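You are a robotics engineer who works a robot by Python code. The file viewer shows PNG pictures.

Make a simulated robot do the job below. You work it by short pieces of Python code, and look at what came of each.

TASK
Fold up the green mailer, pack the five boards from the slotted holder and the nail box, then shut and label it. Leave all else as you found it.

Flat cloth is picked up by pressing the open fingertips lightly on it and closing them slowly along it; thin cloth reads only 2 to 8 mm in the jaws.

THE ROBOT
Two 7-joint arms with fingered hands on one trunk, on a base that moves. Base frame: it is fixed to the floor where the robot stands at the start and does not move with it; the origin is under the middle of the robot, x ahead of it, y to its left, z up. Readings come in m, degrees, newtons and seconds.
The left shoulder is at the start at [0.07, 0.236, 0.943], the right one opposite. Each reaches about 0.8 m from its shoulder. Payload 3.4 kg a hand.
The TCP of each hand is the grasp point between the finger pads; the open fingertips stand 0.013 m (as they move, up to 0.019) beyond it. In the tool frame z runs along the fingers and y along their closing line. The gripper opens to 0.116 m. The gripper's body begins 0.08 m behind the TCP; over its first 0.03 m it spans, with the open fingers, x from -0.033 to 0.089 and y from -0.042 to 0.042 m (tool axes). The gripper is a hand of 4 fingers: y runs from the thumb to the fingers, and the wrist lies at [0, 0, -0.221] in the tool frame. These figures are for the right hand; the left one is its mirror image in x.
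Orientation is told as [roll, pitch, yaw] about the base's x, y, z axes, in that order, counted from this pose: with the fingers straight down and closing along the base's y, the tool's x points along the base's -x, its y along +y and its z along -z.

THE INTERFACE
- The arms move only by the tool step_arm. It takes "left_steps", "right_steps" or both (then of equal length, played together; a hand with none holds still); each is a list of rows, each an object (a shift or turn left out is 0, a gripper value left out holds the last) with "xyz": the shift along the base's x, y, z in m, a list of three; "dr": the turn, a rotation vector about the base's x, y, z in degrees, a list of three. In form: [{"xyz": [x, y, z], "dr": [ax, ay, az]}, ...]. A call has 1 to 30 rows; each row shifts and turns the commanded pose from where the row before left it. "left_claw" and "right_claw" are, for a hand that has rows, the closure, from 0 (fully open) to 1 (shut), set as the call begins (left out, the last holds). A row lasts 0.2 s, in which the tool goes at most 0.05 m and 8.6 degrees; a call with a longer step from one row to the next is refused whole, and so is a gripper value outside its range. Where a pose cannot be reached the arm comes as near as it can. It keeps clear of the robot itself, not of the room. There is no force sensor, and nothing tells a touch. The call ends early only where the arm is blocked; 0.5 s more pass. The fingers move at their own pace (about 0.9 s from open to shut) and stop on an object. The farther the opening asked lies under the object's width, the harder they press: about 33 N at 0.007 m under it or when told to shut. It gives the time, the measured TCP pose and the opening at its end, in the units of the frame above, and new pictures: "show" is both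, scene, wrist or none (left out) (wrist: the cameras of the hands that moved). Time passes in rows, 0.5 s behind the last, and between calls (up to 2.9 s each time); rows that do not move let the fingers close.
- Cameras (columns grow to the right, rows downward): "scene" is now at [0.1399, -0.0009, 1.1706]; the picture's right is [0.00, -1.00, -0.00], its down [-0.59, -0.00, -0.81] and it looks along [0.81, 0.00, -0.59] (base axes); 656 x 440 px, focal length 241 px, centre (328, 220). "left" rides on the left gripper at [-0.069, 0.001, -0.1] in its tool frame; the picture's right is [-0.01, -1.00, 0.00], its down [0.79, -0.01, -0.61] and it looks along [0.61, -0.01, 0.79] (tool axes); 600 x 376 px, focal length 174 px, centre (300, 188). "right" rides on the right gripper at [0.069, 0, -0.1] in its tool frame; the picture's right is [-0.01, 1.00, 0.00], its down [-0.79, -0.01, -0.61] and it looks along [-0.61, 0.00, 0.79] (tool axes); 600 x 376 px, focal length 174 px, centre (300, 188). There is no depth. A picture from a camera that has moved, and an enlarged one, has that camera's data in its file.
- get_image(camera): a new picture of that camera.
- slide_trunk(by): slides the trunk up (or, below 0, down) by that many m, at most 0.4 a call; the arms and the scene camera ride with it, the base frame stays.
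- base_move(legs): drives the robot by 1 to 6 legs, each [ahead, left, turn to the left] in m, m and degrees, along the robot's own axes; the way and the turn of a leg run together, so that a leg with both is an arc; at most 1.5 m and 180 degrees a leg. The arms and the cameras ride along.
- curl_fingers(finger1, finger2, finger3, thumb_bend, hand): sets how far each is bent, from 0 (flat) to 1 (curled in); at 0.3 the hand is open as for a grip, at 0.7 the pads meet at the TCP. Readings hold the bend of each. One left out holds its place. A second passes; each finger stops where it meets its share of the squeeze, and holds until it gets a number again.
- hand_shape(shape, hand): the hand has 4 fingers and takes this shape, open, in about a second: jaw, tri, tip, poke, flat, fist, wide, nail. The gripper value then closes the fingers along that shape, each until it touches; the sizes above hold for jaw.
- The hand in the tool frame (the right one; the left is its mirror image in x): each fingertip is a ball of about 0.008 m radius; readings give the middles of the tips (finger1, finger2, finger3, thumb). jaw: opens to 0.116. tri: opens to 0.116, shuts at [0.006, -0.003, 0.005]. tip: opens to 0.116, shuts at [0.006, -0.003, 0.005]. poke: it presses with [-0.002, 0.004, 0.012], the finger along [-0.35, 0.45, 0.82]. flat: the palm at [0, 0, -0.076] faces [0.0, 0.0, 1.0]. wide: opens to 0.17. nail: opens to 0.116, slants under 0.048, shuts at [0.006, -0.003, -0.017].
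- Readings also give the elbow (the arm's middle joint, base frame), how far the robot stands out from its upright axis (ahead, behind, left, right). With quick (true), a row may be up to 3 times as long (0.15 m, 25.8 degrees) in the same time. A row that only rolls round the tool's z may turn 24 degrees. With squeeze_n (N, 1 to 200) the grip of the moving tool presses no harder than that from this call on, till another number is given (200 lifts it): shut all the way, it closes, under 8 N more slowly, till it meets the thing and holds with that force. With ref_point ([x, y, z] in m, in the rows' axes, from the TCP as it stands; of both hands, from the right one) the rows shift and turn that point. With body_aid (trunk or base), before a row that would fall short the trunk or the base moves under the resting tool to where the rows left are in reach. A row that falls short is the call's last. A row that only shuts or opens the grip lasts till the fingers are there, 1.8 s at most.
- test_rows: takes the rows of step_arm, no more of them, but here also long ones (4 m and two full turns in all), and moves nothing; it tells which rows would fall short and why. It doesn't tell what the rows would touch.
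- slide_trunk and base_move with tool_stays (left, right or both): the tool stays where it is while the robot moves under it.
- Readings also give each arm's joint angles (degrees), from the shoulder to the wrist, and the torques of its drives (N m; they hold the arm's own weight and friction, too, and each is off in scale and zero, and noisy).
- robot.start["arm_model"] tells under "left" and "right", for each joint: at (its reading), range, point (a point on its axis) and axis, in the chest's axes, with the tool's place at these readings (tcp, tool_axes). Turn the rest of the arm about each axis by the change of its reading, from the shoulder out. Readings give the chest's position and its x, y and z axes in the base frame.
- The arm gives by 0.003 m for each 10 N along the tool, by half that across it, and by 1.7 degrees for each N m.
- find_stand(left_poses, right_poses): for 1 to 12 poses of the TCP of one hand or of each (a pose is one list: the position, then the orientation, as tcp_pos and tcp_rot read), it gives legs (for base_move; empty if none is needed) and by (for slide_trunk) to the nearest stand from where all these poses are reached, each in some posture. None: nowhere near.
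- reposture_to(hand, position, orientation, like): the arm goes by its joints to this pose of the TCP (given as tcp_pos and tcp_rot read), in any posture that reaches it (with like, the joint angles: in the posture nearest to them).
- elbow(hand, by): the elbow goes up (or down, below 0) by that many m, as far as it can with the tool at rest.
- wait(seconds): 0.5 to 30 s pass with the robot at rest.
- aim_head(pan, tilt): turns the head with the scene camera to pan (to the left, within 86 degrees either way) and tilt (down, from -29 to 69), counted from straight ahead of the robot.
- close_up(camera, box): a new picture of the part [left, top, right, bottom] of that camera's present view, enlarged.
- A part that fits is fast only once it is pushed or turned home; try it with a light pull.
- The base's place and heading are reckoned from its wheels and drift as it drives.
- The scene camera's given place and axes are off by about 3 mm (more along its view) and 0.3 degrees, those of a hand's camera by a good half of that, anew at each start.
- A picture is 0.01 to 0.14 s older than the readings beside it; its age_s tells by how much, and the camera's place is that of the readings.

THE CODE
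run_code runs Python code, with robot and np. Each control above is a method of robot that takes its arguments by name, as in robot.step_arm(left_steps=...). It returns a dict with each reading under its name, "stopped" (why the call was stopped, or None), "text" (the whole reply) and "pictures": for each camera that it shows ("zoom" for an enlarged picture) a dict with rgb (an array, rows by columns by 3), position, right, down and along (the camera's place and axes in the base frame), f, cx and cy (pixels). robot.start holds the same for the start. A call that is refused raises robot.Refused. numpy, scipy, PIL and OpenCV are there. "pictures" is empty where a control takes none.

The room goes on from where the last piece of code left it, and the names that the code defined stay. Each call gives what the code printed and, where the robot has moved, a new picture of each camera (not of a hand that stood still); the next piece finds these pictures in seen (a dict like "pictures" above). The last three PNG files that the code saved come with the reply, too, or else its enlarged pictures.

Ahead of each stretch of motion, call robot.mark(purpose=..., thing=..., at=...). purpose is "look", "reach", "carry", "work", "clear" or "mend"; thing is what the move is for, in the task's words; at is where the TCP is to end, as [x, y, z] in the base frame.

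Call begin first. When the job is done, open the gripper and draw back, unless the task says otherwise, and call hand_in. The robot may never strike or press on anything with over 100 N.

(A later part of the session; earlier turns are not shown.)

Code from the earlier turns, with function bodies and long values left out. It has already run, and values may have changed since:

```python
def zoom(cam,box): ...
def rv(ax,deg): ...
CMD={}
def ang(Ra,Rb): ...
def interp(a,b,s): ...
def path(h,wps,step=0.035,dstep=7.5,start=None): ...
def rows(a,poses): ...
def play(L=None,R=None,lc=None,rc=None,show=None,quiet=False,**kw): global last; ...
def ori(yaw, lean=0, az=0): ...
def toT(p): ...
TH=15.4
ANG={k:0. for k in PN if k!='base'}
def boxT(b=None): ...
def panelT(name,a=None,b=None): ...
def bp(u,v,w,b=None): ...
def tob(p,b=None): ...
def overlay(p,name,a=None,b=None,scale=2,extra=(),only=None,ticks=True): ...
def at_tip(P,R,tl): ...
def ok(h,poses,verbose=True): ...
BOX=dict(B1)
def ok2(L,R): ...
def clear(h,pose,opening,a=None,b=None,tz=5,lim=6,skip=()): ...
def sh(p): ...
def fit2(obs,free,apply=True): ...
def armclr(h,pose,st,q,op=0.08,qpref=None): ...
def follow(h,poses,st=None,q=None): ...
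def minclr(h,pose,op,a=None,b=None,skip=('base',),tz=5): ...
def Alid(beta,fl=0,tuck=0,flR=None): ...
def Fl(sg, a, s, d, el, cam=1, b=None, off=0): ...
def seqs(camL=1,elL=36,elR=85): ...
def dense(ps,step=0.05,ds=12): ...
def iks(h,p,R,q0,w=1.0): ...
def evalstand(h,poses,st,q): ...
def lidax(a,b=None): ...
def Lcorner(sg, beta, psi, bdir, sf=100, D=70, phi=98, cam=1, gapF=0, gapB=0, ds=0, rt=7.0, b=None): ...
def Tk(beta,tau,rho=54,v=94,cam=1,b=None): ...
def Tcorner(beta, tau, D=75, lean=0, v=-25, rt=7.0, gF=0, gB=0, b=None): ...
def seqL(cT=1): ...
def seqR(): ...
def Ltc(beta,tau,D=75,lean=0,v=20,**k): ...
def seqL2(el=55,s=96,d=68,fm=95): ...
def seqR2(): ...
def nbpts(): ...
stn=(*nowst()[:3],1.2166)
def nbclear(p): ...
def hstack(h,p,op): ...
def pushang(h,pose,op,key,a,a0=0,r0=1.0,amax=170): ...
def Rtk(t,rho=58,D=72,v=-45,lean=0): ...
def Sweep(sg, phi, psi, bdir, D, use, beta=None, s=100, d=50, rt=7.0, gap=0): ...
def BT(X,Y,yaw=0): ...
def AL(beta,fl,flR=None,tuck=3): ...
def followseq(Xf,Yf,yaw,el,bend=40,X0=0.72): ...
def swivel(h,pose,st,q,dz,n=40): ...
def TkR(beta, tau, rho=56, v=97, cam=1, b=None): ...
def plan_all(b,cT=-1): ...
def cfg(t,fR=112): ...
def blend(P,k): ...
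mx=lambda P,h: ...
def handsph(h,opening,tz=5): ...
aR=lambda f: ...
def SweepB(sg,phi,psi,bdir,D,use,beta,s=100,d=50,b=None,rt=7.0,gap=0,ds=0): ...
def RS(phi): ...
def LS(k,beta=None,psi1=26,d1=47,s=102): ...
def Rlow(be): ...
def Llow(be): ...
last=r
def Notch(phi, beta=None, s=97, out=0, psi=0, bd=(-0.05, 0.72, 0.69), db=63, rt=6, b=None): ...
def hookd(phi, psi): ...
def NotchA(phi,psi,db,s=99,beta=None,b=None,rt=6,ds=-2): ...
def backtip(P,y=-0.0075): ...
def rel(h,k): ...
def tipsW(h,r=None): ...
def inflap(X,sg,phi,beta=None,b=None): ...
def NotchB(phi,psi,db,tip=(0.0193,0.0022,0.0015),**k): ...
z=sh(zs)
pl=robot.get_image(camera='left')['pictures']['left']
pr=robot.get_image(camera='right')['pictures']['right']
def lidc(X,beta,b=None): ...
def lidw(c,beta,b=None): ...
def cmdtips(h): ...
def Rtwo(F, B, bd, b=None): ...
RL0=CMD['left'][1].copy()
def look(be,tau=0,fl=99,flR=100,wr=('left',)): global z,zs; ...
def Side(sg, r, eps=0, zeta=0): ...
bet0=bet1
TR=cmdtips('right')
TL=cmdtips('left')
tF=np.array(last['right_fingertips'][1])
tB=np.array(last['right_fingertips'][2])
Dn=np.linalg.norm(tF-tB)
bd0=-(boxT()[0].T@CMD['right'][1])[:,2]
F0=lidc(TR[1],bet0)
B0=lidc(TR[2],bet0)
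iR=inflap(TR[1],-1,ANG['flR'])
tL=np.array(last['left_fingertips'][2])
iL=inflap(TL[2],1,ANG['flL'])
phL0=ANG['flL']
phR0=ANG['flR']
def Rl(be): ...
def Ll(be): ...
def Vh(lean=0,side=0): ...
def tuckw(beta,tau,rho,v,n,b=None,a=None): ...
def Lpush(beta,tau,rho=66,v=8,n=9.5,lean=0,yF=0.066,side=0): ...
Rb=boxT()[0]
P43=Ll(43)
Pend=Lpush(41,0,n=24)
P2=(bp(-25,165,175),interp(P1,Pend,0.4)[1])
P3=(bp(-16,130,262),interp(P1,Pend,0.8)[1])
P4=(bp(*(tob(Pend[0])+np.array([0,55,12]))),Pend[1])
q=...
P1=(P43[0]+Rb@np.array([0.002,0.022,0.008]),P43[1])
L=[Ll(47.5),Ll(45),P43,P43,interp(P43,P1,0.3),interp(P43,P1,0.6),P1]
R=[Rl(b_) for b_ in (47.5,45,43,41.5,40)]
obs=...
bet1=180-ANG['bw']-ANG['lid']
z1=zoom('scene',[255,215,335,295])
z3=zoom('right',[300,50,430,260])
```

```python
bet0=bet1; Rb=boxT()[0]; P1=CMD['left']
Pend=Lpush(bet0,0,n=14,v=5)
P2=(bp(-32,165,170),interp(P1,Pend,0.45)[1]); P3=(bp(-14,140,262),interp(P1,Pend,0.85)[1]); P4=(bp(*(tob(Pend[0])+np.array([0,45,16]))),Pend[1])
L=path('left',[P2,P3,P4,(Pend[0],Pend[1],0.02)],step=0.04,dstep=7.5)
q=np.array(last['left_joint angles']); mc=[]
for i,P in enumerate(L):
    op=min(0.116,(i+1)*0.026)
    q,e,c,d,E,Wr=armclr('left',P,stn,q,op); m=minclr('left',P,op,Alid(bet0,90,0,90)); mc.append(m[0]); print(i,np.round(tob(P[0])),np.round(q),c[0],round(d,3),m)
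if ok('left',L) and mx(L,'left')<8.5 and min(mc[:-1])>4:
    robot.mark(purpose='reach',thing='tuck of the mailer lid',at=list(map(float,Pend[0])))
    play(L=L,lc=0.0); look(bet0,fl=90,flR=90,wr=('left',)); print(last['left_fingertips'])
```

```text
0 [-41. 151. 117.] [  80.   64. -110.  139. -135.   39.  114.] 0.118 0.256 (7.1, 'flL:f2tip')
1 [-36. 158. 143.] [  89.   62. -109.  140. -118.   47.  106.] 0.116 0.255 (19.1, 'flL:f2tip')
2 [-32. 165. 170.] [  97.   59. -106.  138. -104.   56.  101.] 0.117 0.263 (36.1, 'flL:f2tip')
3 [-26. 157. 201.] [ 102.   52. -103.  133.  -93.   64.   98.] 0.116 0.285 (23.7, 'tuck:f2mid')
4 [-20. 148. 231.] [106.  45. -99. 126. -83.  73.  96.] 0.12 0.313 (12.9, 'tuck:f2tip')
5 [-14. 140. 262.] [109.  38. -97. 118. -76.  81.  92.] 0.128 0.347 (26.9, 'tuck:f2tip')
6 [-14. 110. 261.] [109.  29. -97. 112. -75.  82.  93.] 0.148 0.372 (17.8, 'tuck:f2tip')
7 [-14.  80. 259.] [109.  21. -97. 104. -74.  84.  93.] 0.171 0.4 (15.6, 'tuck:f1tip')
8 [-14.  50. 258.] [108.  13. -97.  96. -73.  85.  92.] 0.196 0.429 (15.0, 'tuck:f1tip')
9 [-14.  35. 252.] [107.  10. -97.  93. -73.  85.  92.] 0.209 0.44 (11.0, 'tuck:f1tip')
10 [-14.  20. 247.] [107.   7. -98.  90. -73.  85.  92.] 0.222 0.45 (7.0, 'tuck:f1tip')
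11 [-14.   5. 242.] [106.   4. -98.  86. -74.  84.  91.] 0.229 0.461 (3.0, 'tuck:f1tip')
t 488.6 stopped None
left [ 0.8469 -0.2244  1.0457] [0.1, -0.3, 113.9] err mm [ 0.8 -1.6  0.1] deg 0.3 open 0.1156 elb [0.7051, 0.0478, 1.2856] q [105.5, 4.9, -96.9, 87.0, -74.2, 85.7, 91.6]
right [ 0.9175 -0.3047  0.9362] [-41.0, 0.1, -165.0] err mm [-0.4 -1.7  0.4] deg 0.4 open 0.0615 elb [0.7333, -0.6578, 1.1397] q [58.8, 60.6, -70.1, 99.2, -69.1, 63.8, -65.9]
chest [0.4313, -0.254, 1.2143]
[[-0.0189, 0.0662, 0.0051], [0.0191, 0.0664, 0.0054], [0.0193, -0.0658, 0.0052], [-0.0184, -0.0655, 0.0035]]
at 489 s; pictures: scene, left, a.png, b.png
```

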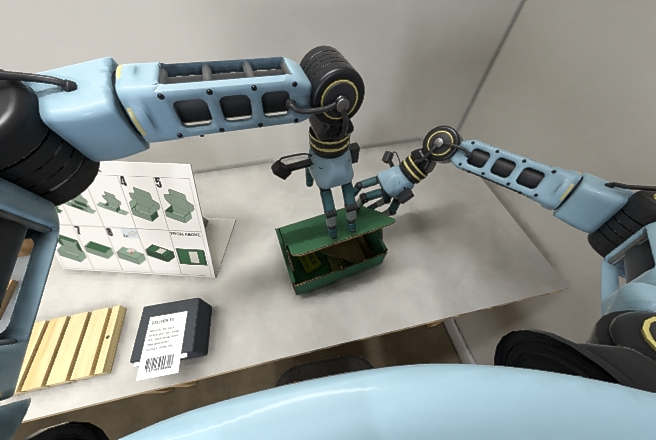

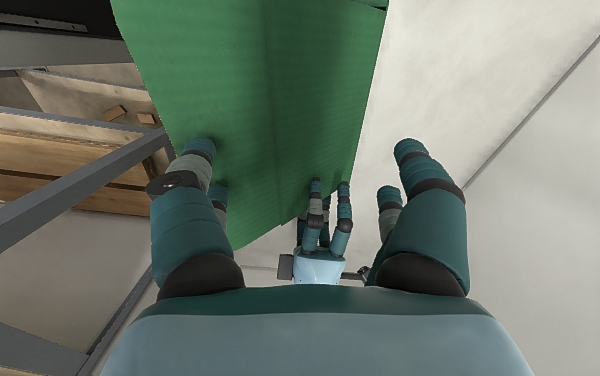

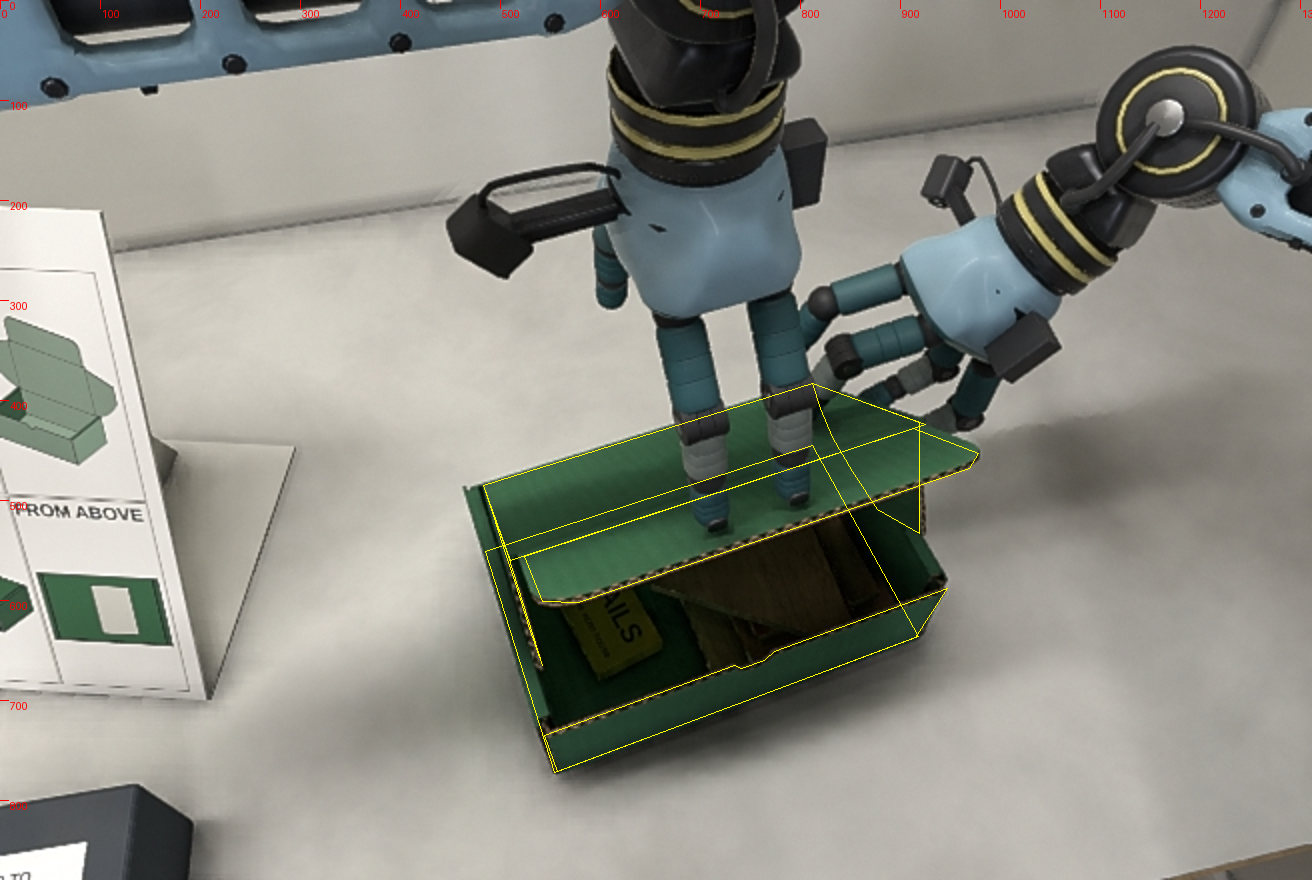

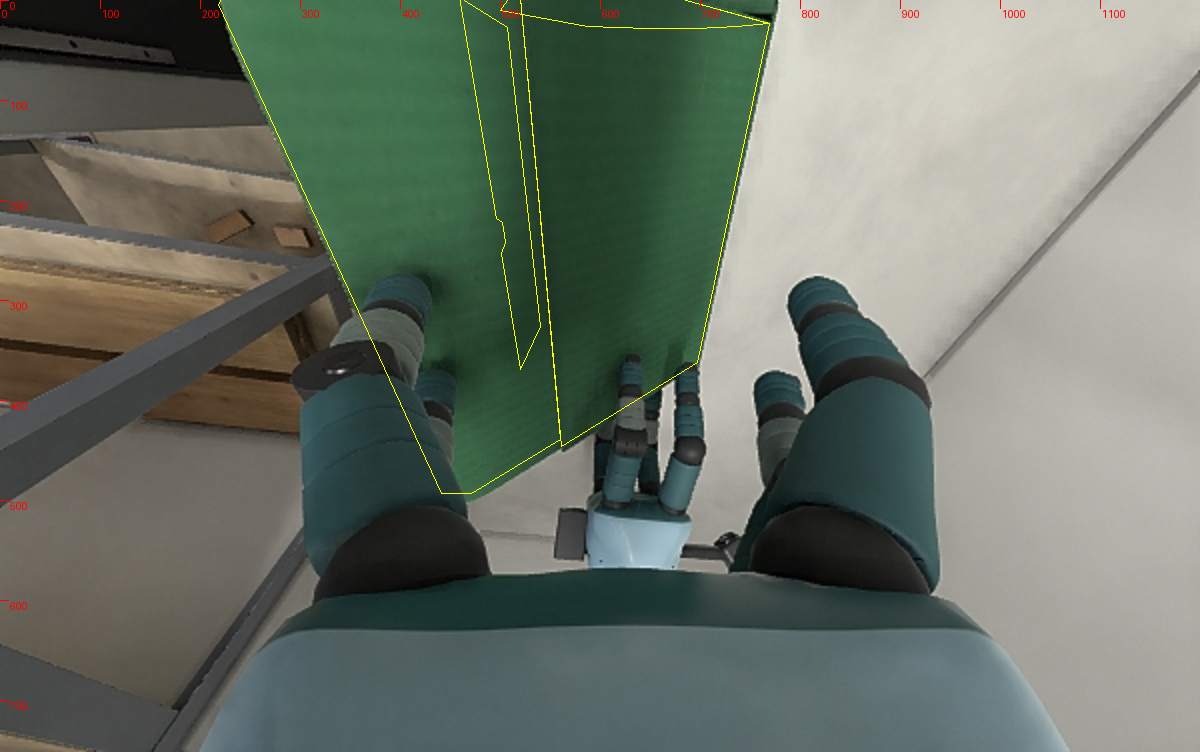

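```python
L=[Lpush(bet0,t,rho=66-t*0.1,v=5,n=10.5) for t in (0,5,10,15,20)]
if ok('left',L):
    robot.mark(purpose='work',thing='tuck of the mailer lid',at=list(map(float,L[-1][0])))
    play(L=L); look(bet0,tau=20,fl=90,flR=90,wr=('left','right')); print(last['left_fingertips'])
```

```text
t 490.1 stopped None
left [ 0.8332 -0.2287  1.0264] [0.2, -0.2, 113.9] err mm [1.2 0.4 1.8] deg 0.3 open 0.1156 elb [0.7042, 0.0479, 1.2745] q [104.1, 4.8, -98.2, 90.2, -75.7, 83.3, 94.5]
right [ 0.9174 -0.3049  0.9359] [-40.9, 0.1, -164.9] err mm [-0.5 -1.9  0.1] deg 0.4 open 0.0619 elb [0.7333, -0.6578, 1.1397] q [58.8, 60.6, -70.1, 99.2, -69.2, 63.8, -65.9]
chest [0.4312, -0.2543, 1.2143]
[[-0.0189, 0.0662, 0.0051], [0.0192, 0.0668, 0.0042], [0.0193, -0.0658, 0.0052], [-0.0184, -0.0655, 0.0035]]
at 490 s; pictures: scene, left, a.png, b.png, c.png
```

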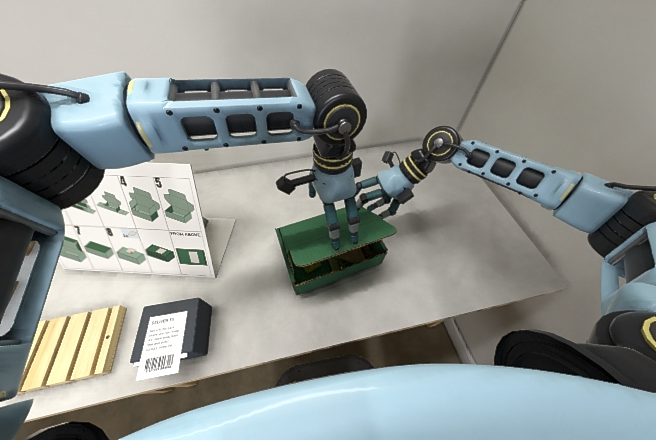

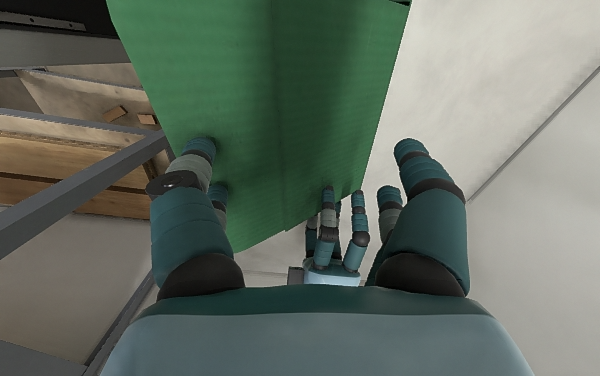

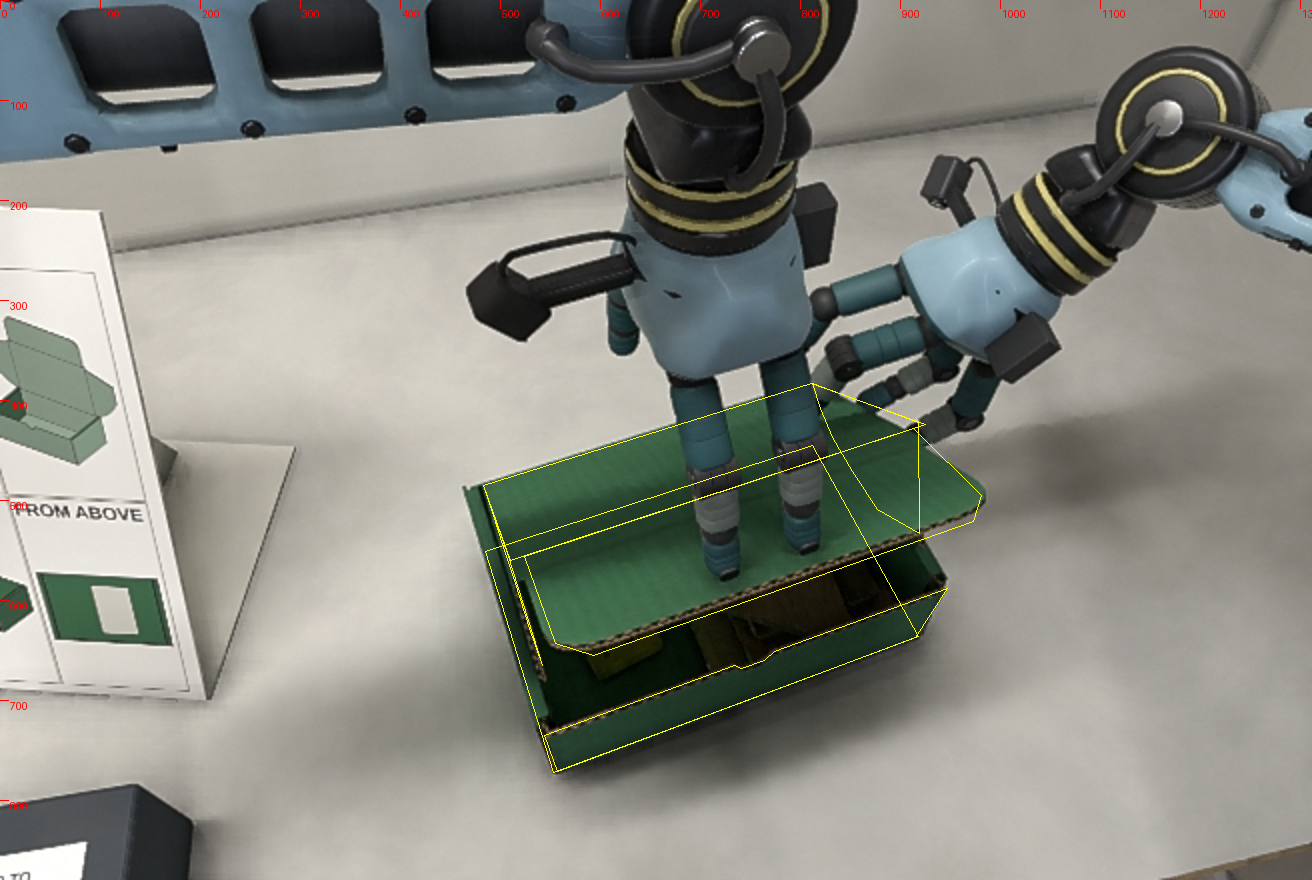

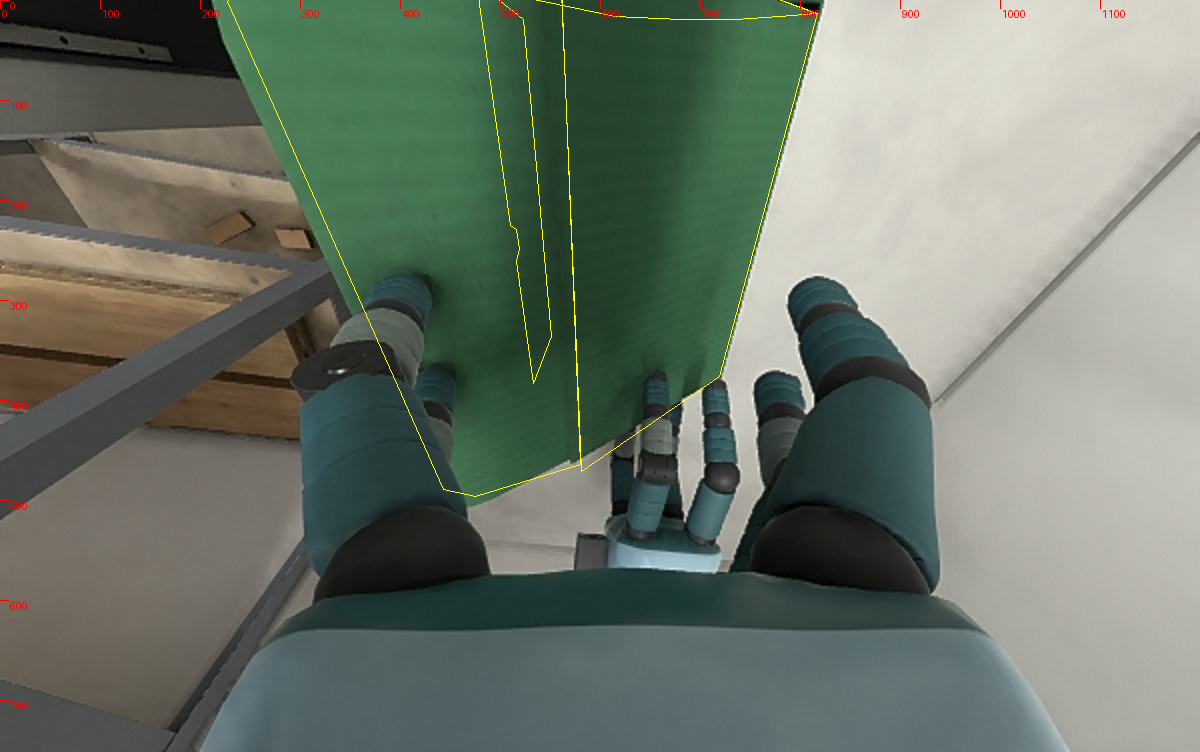

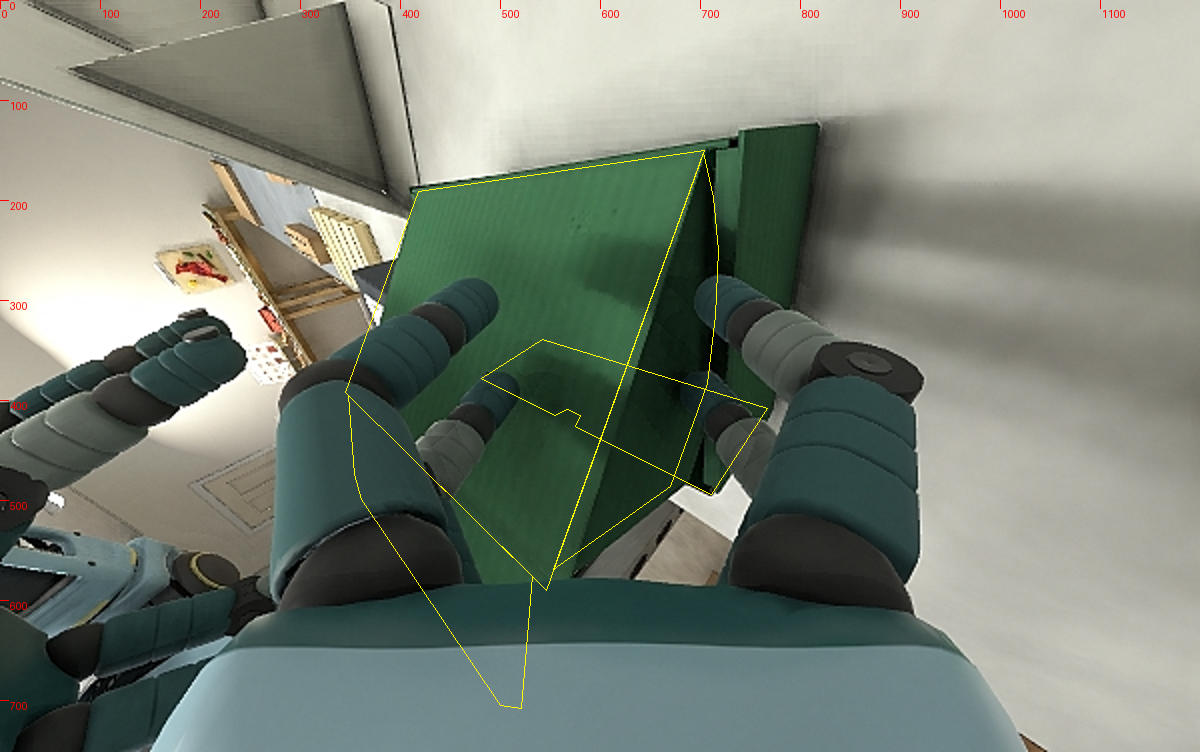

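```python
overlay(z,'a.png',only=[],scale=2); overlay(pl,'b.png',only=[],scale=2)
z1=zoom('scene',[255,215,335,295]); overlay(sh(z1),'c.png',a=Alid(37,90,5,90),only=['lid','tuck','flL'],scale=2)
```

```text
at 490 s; pictures: a.png, b.png, c.png
```

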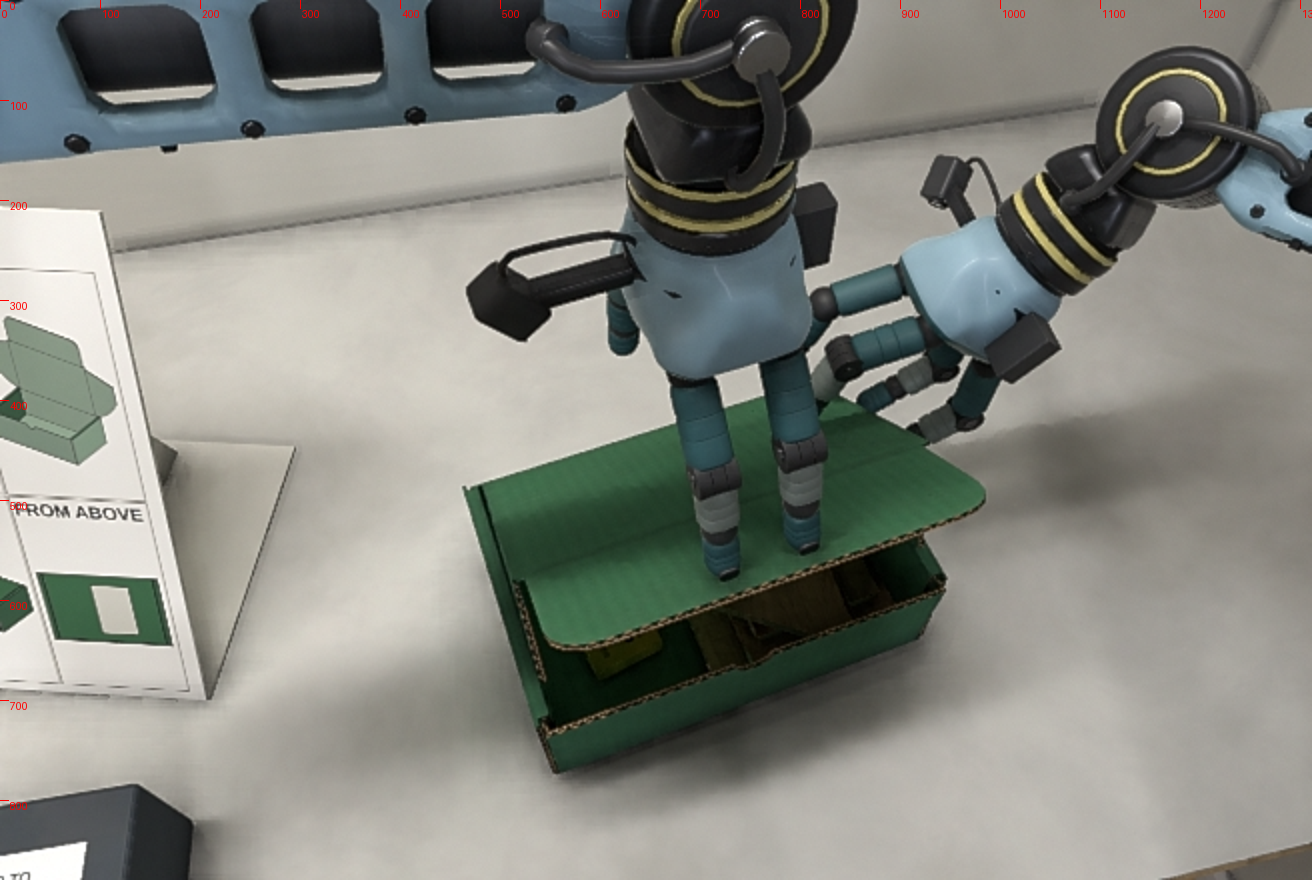

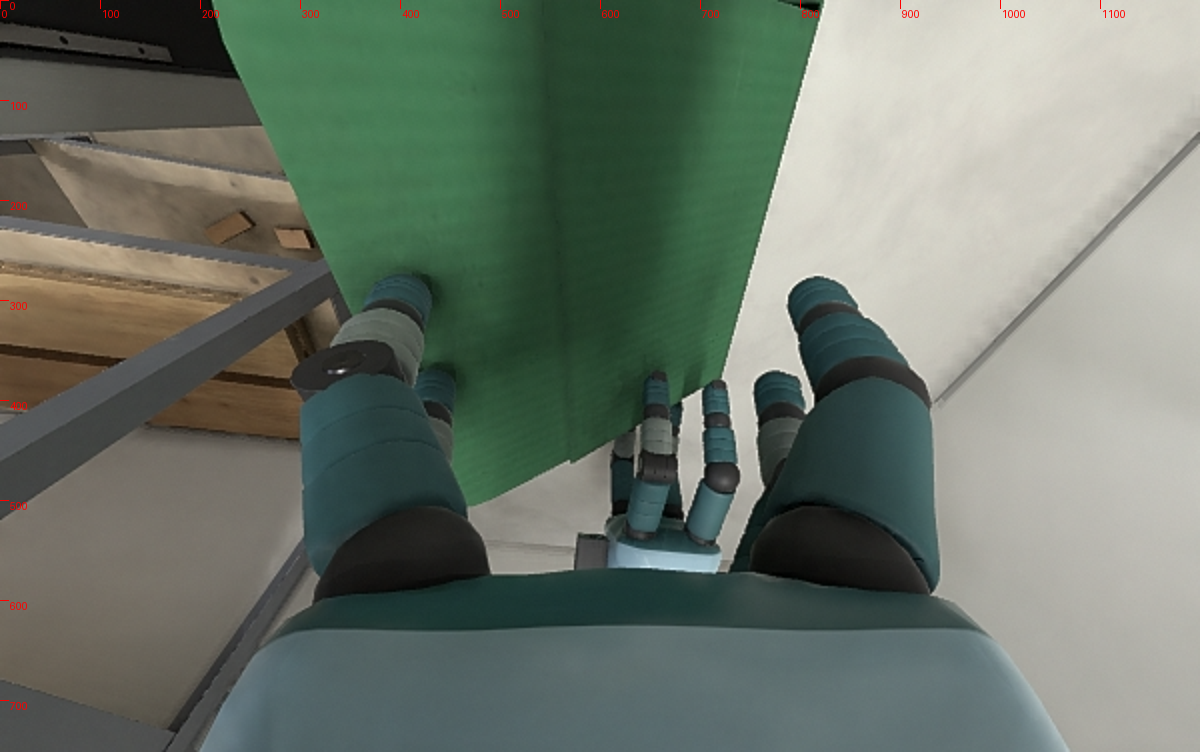

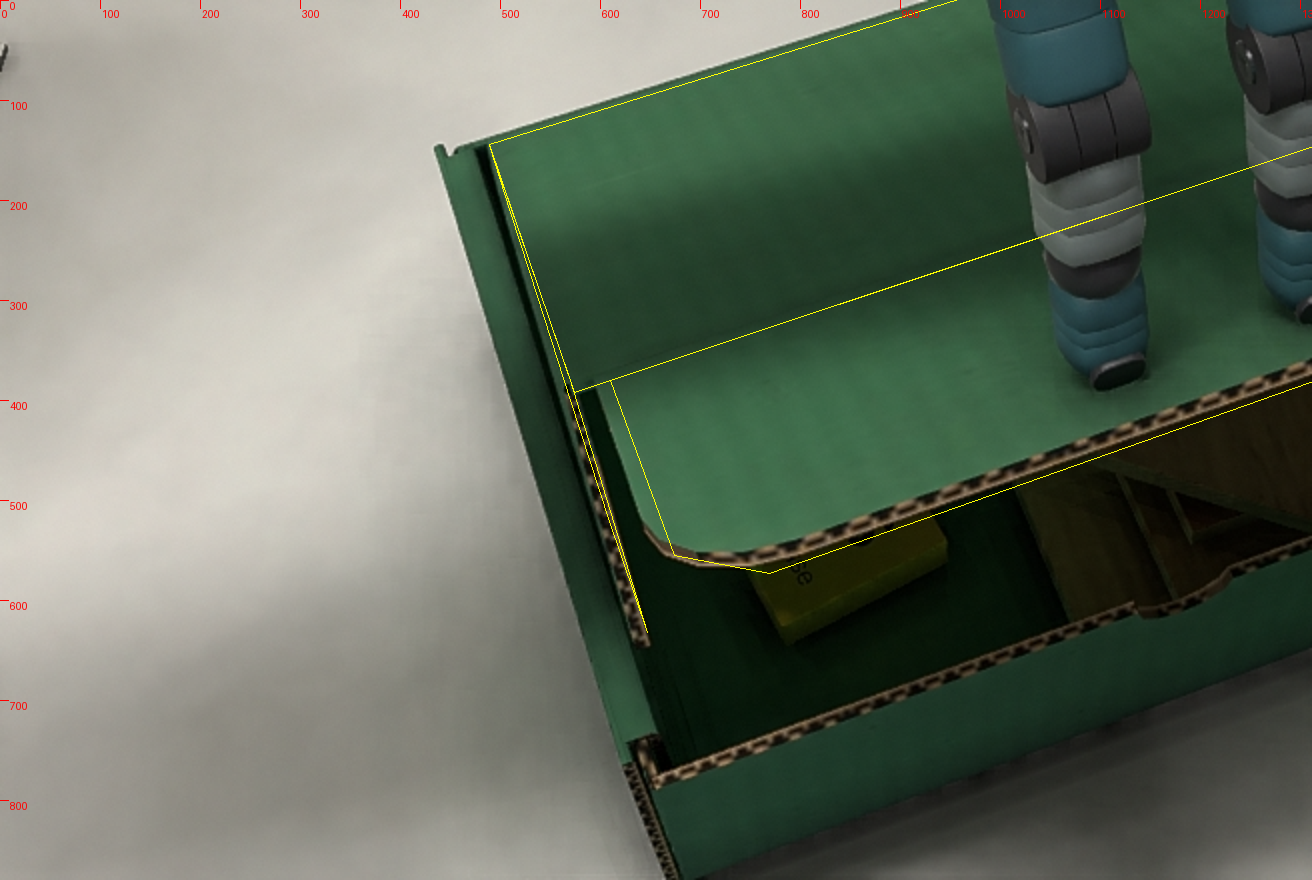

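```python
ANG['tuck']=3; ANG['lid']=180-ANG['bw']-37
obs=[(z,'fw',-161.5,119.5,548,734),(z,'fw',-161.5,-119.5,944,588),(z,'fw',-80,119.5,556,772,-3),(z,'lid',315,110,514,580,-1.5),(z,'lid',315,-110,928,445,-3),(z,'lid',162,110,484,485,-3),
(z,'flL',282,181,544,679),(pl,'lid',315,-110,572,463,-3),(pr,'lid',162,-110,704,145,-3),(pr,'lid',162,110,413,190,-3),(pr,'base',80,-121.5,819,124,-3),(z,'tuck',392,0,790,575,-1.5)]
fit2(obs[:-1],['x','y','yaw','lid','bw','fw'])
bet0=180-ANG['bw']-ANG['lid']; print(bet0,tob(lidax(ANG)[1]))
for X in tipsW('left')[:2]:
    for t_ in (0,3,6):
        R_,t=panelT('tuck',Alid(bet0,90,t_)); print(t_,np.round(R_.T@(X-t)*1000-[315,0,0],1),end=' ')
    print()
overlay(z,'a.png',a=Alid(bet0,90,3,90),only=['lid','flL','flR','tuck','fw'],scale=2)
def Wr_(beta,tau,rho=50,v=89,yaw=12,eps=15,b=None,n=1.5):
    # right hand, both pairs on the tuck's right edge; yaw: wrist toward the free end, eps: wrist toward the outer side
    Rw,tw=panelT('tuck',Alid(beta,90,tau),b); x=np.array([-1.,0,0]); z_=np.array([0,1.,0]); R=np.c_[x,np.cross(z_,x),z_]
    R=rv([0,0,1],yaw)@rv([1,0,0],eps)@R
    return at_tip(Rw@np.array([(315+rho)/1000,-v/1000,-n/1000])+tw,Rw@R,(0,0,0.005))
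P=Wr_(bet0,0); R_,t=panelT('tuck',Alid(bet0,90,0))
print([np.round(R_.T@(P[0]+P[1]@np.array(tp)-t)*1000-[315,0,0],1) for tp in [(0.019,0.0095,0.005),(-0.019,0.0095,0.005),(-0.019,-0.0095,0.005),(0.019,-0.0095,0.005),(0,0,-0.221)]])
for kw in [dict(),dict(eps=0),dict(eps=22),dict(yaw=20,v=88),dict(yaw=20,eps=22,v=88,rho=51)]:
    print(kw)
    for ta in (0,60,70,80,88): print('  ',ta,clear('right',Wr_(bet0,ta,**kw),0.003,Alid(bet0,90,ta,90),skip=('tuck',),lim=8))
```

```text
{'x': 0.8616, 'y': -0.2212, 'yaw': 23.8, 'lid': 48.5, 'bw': 94.5, 'fw': 84.7} res [2.7 1.2 1.5 0.8 1.1 2.  0.6 0.7 1.4 1.5 1.5]
36.99408468725658 [73.5  0.  81.7]
0 [63.7 23.4 -7.1] 3 [ 63.2  23.4 -10.4] 6 [ 62.6  23.4 -13.7] 
0 [ 64.6 -14.7  -7.4] 3 [ 64.1 -14.7 -10.8] 6 [ 63.4 -14.7 -14.1] 
[array([ 31.9, -95.4,   7.7]), array([ 69.1, -87.5,   7.7]), array([ 68.1, -82.6, -10.7]), array([ 30.9, -90.5, -10.7]), array([  95.4, -302.5,  -60. ])]
{}
   0 
   60 
   70 
   80 flR:f1mid+3
   88 owR:f2mid+5,f2prox+5 roR:f2mid+4,f2prox+5 flR:f1mid-2
{'eps': 0}
   0 
   60 
   70 flR:f1mid+2
   80 fw:f2mid+6,f2prox+5 feR:f2mid+4,f2prox+3 owR:f2mid-1,f2prox-2 roR:f2mid-2,f2prox-3 iwR:f2mid+5,f2prox+5 flR:f1mid-5,f2mid+8
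   88 feR:f2mid+0,f2prox+0 owR:f2mid-5,f2prox-5 roR:f2mid-5,f2prox-5 iwR:f2mid+1,f2prox+3 flR:f1mid-9,f2mid-2,f2prox+5
{'eps': 22}
   0 
   60 
   70 
   80 flR:f1mid+6
   88 flR:f1mid+1
{'yaw': 20, 'v': 88}
   0 
   60 
   70 
   80 flR:f1mid+5
   88 fw:f2mid+5,f2prox+4 feR:f2mid+3,f2prox+3 owR:f2mid-2,f2prox-2 roR:f2mid+0,f2prox+0 iwR:f2mid+5,f2prox+7 flR:f1mid-1
{'yaw': 20, 'eps': 22, 'v': 88, 'rho': 51}
   0 
   60 
   70 
   80 
   88 fw:f2mid+7,f2prox+7 feR:f2mid+7,f2prox+6 owR:f2mid+5,f2prox+4 roR:f2mid+6,f2prox+7 flR:f1mid+3
at 490 s; pictures: a.png
```

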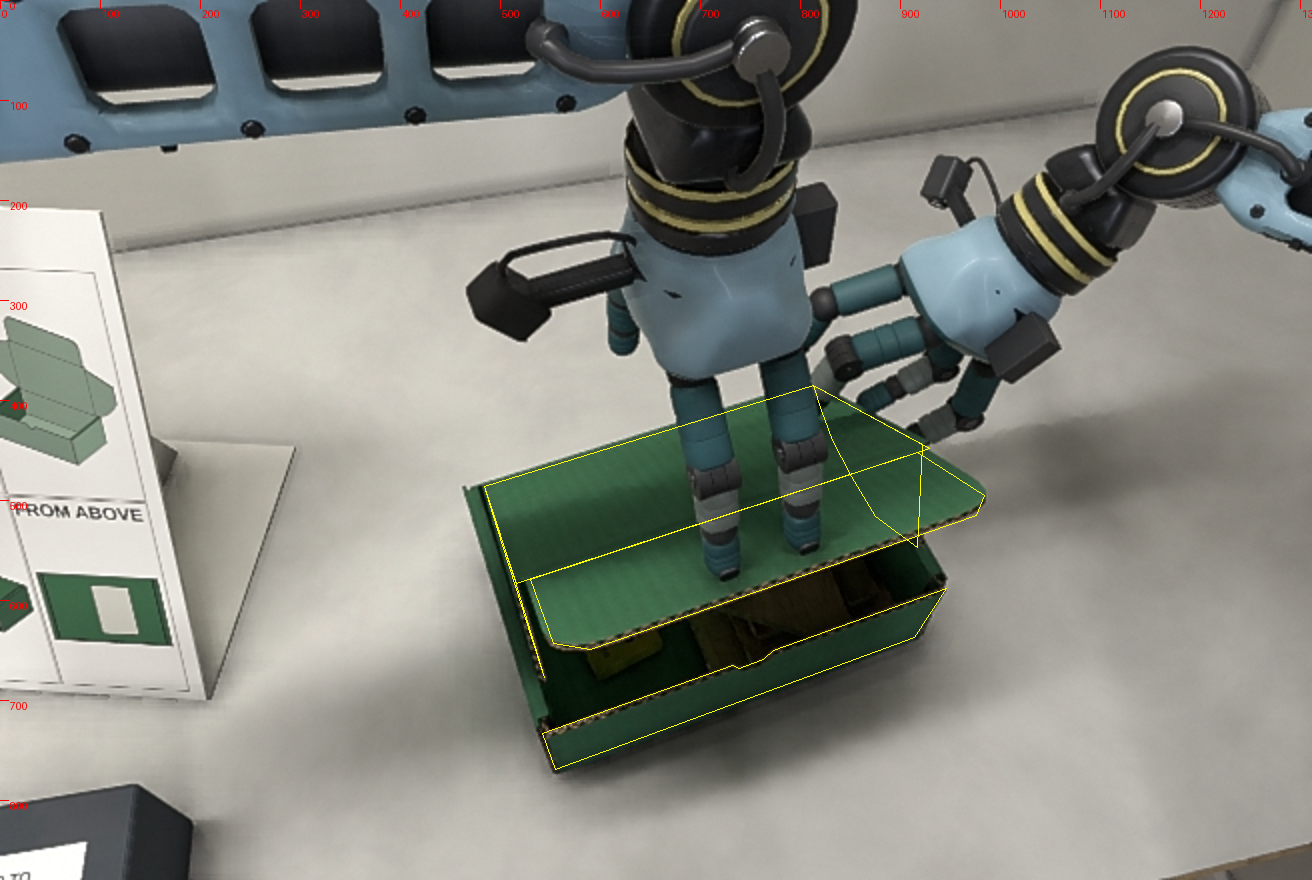

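```python
Rb=boxT()[0]; P0=CMD['right']; KW=dict(eps=17,yaw=12,v=88.5,rho=49.5)
G=Wr_(bet0,3,**KW); Pre=(G[0]+Rb@np.array([0,-0.04,0]),G[1])
Pa=(P0[0]+Rb@np.array([-0.004,-0.035,0.018]),interp(P0,G,0.12)[1]); Pb=(bp(*(tob(Pre[0])+np.array([22,-10,-12]))),interp(P0,G,0.8)[1])
print(np.round(tob(P0[0])),np.round(tob(G[0])),ang(P0[1],G[1]))
R=path('right',[(Pa[0],Pa[1],0.022),Pb,Pre,(G[0],G[1],0.014)],step=0.035,dstep=7.5)
a=Alid(bet0,90,3,90)
def hdist(PL,PR,opL,opR):
    SL,_=handsph('left',opL); SR,_=handsph('right',opR); WL=PL[0]+SL[:,:3]@PL[1].T; WR=PR[0]+SR[:,:3]@PR[1].T
    return round(float((np.linalg.norm(WL[:,None]-WR[None],axis=2)-SL[:,3][:,None]-SR[:,3][None]).min()*1000))
roll=[Wr_(bet0,t,**KW) for t in np.linspace(3,82,12)[1:]]
fo=follow('right',R+roll)
for i,(P,f_) in enumerate(zip(R+roll,fo)):
    print(i,np.round(tob(P[0])),f_[0],np.round(f_[1],2),round(f_[2],3),round(f_[3],4),minclr('right',P,0.062 if i<2 else 0.04,a) if i<len(R) else '',hdist(CMD['left'],P,0.116,0.04))
print(ok('right',R+roll),mx(R+roll,'right'))
```

```text
[ 19. -98. 132.] [-89. -93. 204.] 42.50705801754616
0 [  17. -115.  141.] [ 58.  62. -69.  96. -65.  67. -69.] [ 0.53 -0.83  1.14] 0.035 0.0 (12.8, 'lid:f3tip') 78
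1 [  15. -132.  150.] [ 59.  64. -68.  94. -61.  70. -71.] [ 0.53 -0.83  1.15] 0.034 0.0 (20.6, 'lid:f3tip') 92
2 [  -6. -135.  161.] [ 57.  67. -67.  95. -55.  71. -70.] [ 0.51 -0.84  1.15] 0.033 0.0 (13.7, 'lid:f3tip') 97
3 [ -26. -138.  171.] [ 55.  70. -66.  96. -48.  73. -69.] [ 0.5  -0.84  1.16] 0.031 0.0 (14.4, 'lid:f3tip') 102
4 [ -46. -140.  182.] [ 52.  74. -66.  98. -42.  74. -68.] [ 0.48 -0.85  1.16] 0.03 0.0 (19.9, 'tuck:f3tip') 97
5 [ -67. -143.  192.] [ 50.  78. -66.  99. -35.  75. -68.] [ 0.47 -0.86  1.17] 0.027 0.0 (23.6, 'tuck:f3tip') 95
6 [ -78. -138.  198.] [ 49.  80. -66. 101. -31.  74. -67.] [ 0.46 -0.86  1.18] 0.026 0.0 (22.0, 'tuck:f3tip') 89
7 [ -89. -133.  204.] [ 47.  82. -66. 103. -27.  74. -67.] [ 0.45 -0.86  1.18] 0.024 0.0 (20.9, 'tuck:f3tip') 85
8 [ -89. -120.  204.] [ 47.  81. -67. 106. -28.  72. -65.] [ 0.45 -0.86  1.18] 0.024 0.0 (17.4, 'tuck:f3tip') 72
9 [ -89. -106.  204.] [ 47.  81. -67. 108. -29.  69. -64.] [ 0.45 -0.86  1.18] 0.025 0.0 (17.3, 'tuck:thtip') 58
10 [-89. -93. 204.] [ 47.  80. -67. 110. -29.  67. -63.] [ 0.46 -0.86  1.17] 0.025 0.0 (17.3, 'tuck:thtip') 45
11 [-92. -93. 199.] [ 45.  83. -67. 112. -28.  64. -72.] [ 0.45 -0.86  1.18] 0.023 0.0  45
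12 [-95. -93. 194.] [ 43.  84. -67. 113. -26.  61. -82.] [ 0.44 -0.86  1.18] 0.022 0.0  46
13 [-97. -93. 188.] [ 41.  86. -68. 114. -24.  58. -92.] [ 0.43 -0.86  1.19] 0.021 0.0  47
14 [-99. -93. 181.] [  39.   87.  -68.  115.  -21.   55. -103.] [ 0.43 -0.87  1.19] 0.02 0.0  48
15 [-99. -93. 175.] [  37.   87.  -69.  115.  -18.   53. -114.] [ 0.43 -0.87  1.19] 0.02 0.0  51
16 [-99. -93. 169.] [  35.   87.  -70.  115.  -14.   52. -126.] [ 0.43 -0.87  1.19] 0.02 0.0  54
17 [-98. -93. 162.] [  34.   87.  -71.  114.  -10.   51. -137.] [ 0.43 -0.86  1.18] 0.02 0.0  58
18 [-96. -93. 156.] [  32.   86.  -71.  113.   -7.   51. -148.] [ 0.43 -0.86  1.18] 0.02 0.0  60
19 [-94. -93. 151.] [  31.   84.  -72.  111.   -4.   52. -159.] [ 0.43 -0.86  1.17] 0.021 0.0  61
20 [-90. -93. 145.] [  29.   82.  -72.  108.   -1.   53. -169.] [ 0.44 -0.86  1.16] 0.021 0.0  64
21 [-86. -93. 140.] [   5.   77.  -46.  106.   -7.   55. -171.] [ 0.42 -0.86  1.14] 0.019 0.005  66
True 7.226199862982848
at 490 s; pictures: scene
```

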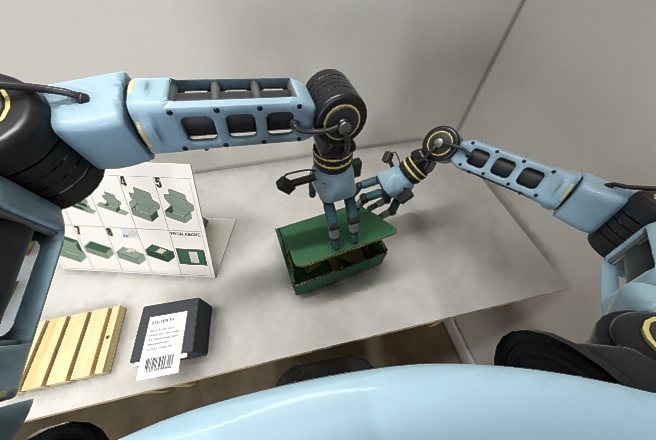

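```python
for kw in [dict(eps=17,yaw=12,v=88.5,rho=49.5),dict(eps=15,yaw=5,v=90,rho=48),dict(eps=20,yaw=0,v=91,rho=46),dict(eps=10,yaw=8,v=90,rho=49),dict(eps=20,yaw=6,v=89,rho=48)]:
    G=Wr_(bet0,3,**kw); roll=[G]+[Wr_(bet0,t,**kw) for t in np.linspace(3,80,12)[1:]]
    fo=follow('right',R[:6]+roll)[6:]; print(kw)
    for i in (0,6,10,11): print('   ',fo[i][0],np.round(fo[i][1],3),round(fo[i][2],3),round(fo[i][3],4))
    for ta in (70,75,80): print('  ',ta,clear('right',Wr_(bet0,ta,**kw),0.003,Alid(bet0,90,ta,90),skip=('tuck',),lim=8))
    t=robot.test_rows(right_steps=rows(CMD['right'],R[:6]+roll)); print(t['text'][:330].replace('\n',' | '))
```

```text
{'eps': 17, 'yaw': 12, 'v': 88.5, 'rho': 49.5}
    [ 47.  80. -67. 110. -29.  67. -63.] [ 0.456 -0.86   1.174] 0.025 0.0
    [  36.   87.  -70.  115.  -15.   52. -124.] [ 0.426 -0.866  1.189] 0.02 0.0
    [  29.   83.  -71.  109.   -2.   53. -166.] [ 0.434 -0.862  1.165] 0.021 0.0
    [  13.   79.  -55.  107.   -4.   55. -171.] [ 0.429 -0.858  1.146] 0.02 0.005
   70 
   75 flR:f1mid+7
   80 flR:f1mid+3
every row is in reach | right fingertips at the last pose, as now bent (base frame): [[0.857, -0.337, 0.928], [0.829, -0.341, 0.903], [0.777, -0.339, 0.961], [0.805, -0.336, 0.986]]
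{'eps': 15, 'yaw': 5, 'v': 90, 'rho': 48}
    [ 46.  75. -67. 103. -26.  75. -68.] [ 0.473 -0.853  1.158] 0.028 0.0
    [  35.   82.  -66.  109.  -20.   61. -120.] [ 0.442 -0.861  1.169] 0.023 0.0
    [  28.   79.  -65.  105.  -12.   58. -158.] [ 0.442 -0.858  1.154] 0.023 0.0
    [  27.   78.  -64.  104.  -11.   59. -167.] [ 0.444 -0.857  1.147] 0.023 0.0
   70 flR:f1mid+6
   75 flR:f1mid+3
   80 flR:f1mid+0
every row is in reach | right fingertips at the last pose, as now bent (base frame): [[0.859, -0.334, 0.93], [0.833, -0.343, 0.905], [0.779, -0.344, 0.961], [0.805, -0.337, 0.987]]
{'eps': 20, 'yaw': 0, 'v': 91, 'rho': 46}
    [ 49.  70. -67.  97. -30.  82. -66.] [ 0.495 -0.844  1.146] 0.031 0.0
    [  38.   80.  -64.  108.  -29.   64. -113.] [ 0.45  -0.86   1.166] 0.024 0.0
    [  30.   82.  -63.  109.  -20.   55. -151.] [ 0.439 -0.861  1.165] 0.022 0.0
    [  28.   81.  -63.  108.  -17.   54. -161.] [ 0.439 -0.86   1.161] 0.022 0.0
   70 flR:f1mid+5
   75 flR:f1mid+3
   80 flR:f1mid+0
every row is in reach | right fingertips at the last pose, as now bent (base frame): [[0.862, -0.336, 0.933], [0.836, -0.348, 0.907], [0.78, -0.343, 0.961], [0.805, -0.332, 0.987]]
{'eps': 10, 'yaw': 8, 'v': 90, 'rho': 49}
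    [ 43.  79. -67. 106. -21.  69. -72.] [ 0.458 -0.858  1.166] 0.026 0.0
    [  32.   81.  -67.  107.  -13.   62. -127.] [ 0.441 -0.861  1.165] 0.022 0.0
    [  27.   76.  -65.  101.   -8.   63. -162.] [ 0.447 -0.854  1.14 ] 0.024 0.0
    [  26.   74.  -65.   99.   -8.   65. -169.] [ 0.45  -0.851  1.131] 0.024 0.0
   70 flR:f1mid+6
   75 flR:f1mid+3
   80 flR:f1mid-1
every row is in reach | right fingertips at the last pose, as now bent (base frame): [[0.858, -0.332, 0.929], [0.831, -0.339, 0.904], [0.779, -0.346, 0.961], [0.806, -0.341, 0.987]]
{'eps': 20, 'yaw': 6, 'v': 89, 'rho': 48}
    [ 49.  75. -67. 104. -31.  75. -63.] [ 0.477 -0.852  1.159] 0.029 0.0
    [  37.   85.  -66.  113.  -24.   57. -116.] [ 0.436 -0.864  1.181] 0.021 0.0
    [  30.   83.  -67.  111.  -11.   51. -158.] [ 0.434 -0.863  1.171] 0.021 0.0
    [  28.   82.  -67.  109.   -8.   52. -168.] [ 0.435 -0.861  1.164] 0.021 0.0
   70 flR:f1mid+8
   75 flR:f1mid+5
   80 flR:f1mid+2
every row is in reach | right fingertips at the last pose, as now bent (base frame): [[0.859, -0.337, 0.931], [0.832, -0.345, 0.905], [0.778, -0.339, 0.96], [0.805, -0.333, 0.986]]
at 490 s; pictures: scene
```

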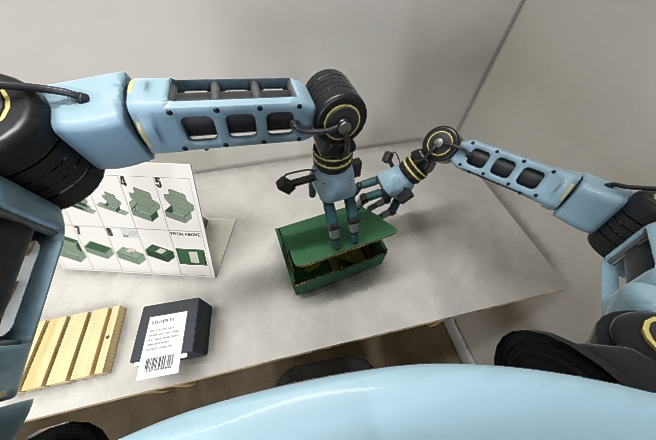

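```python
KW=dict(eps=15,yaw=6,v=89.5,rho=48.5)
G=Wr_(bet0,3,**KW); Pre=(G[0]+Rb@np.array([0,-0.022,0]),G[1]); P0=CMD['right']
Pa=(P0[0]+Rb@np.array([-0.004,-0.035,0.018]),interp(P0,G,0.12)[1]); Pb=(bp(*(tob(G[0])+np.array([18,-46,-10]))),interp(P0,G,0.85)[1])
R=path('right',[(Pa[0],Pa[1],0.022),Pb,(Pre[0],Pre[1],0.02)],step=0.035,dstep=7.5)
a=Alid(bet0,90,3,90); mc=[minclr('right',P,0.05 if i<1 else 0.04,a) for i,P in enumerate(R)]; print(mc)
if ok('right',R) and mx(R,'right')<8.5 and min(m[0] for m in mc)>5:
    robot.mark(purpose='reach',thing='tuck of the mailer lid',at=list(map(float,G[0])))
    play(R=R,rc=1-0.044/0.116,squeeze_n=24); look(bet0,tau=3,fl=90,flR=90,wr=('right',)); print(toT(last['right_elbow']),last['right_fingertips'])
```

```text
[(9.1, 'lid:f3tip'), (13.5, 'lid:f3tip'), (13.9, 'lid:f3tip'), (14.4, 'lid:f3tip'), (18.4, 'tuck:f3tip'), (21.2, 'tuck:f3tip'), (24.1, 'tuck:f3tip'), (19.0, 'tuck:f3tip'), (17.6, 'tuck:f3tip')]
t 492.4 stopped None
left [ 0.8327 -0.2289  1.026 ] [0.1, -0.2, 113.9] err mm [0.7 0.2 1.4] deg 0.3 open 0.1156 elb [0.7042, 0.0479, 1.2745] q [104.1, 4.8, -98.2, 90.3, -75.7, 83.2, 94.6]
right [ 0.8259 -0.364   1.0076] [-71.0, -33.9, -163.5] err mm [-2.3 -1.   0.3] deg 0.1 open 0.0441 elb [0.6746, -0.7099, 1.1617] q [44.8, 77.0, -64.6, 101.8, -26.1, 76.3, -68.0]
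chest [0.4295, -0.2556, 1.2133]
[ 0.4619 -0.8636  1.1617] [[0.0193, 0.0307, 0.004], [-0.0191, 0.0307, 0.0045], [-0.0187, -0.0302, 0.004], [0.0185, -0.0303, 0.0045]]
at 492 s; pictures: scene, right, a.png, b.png
```

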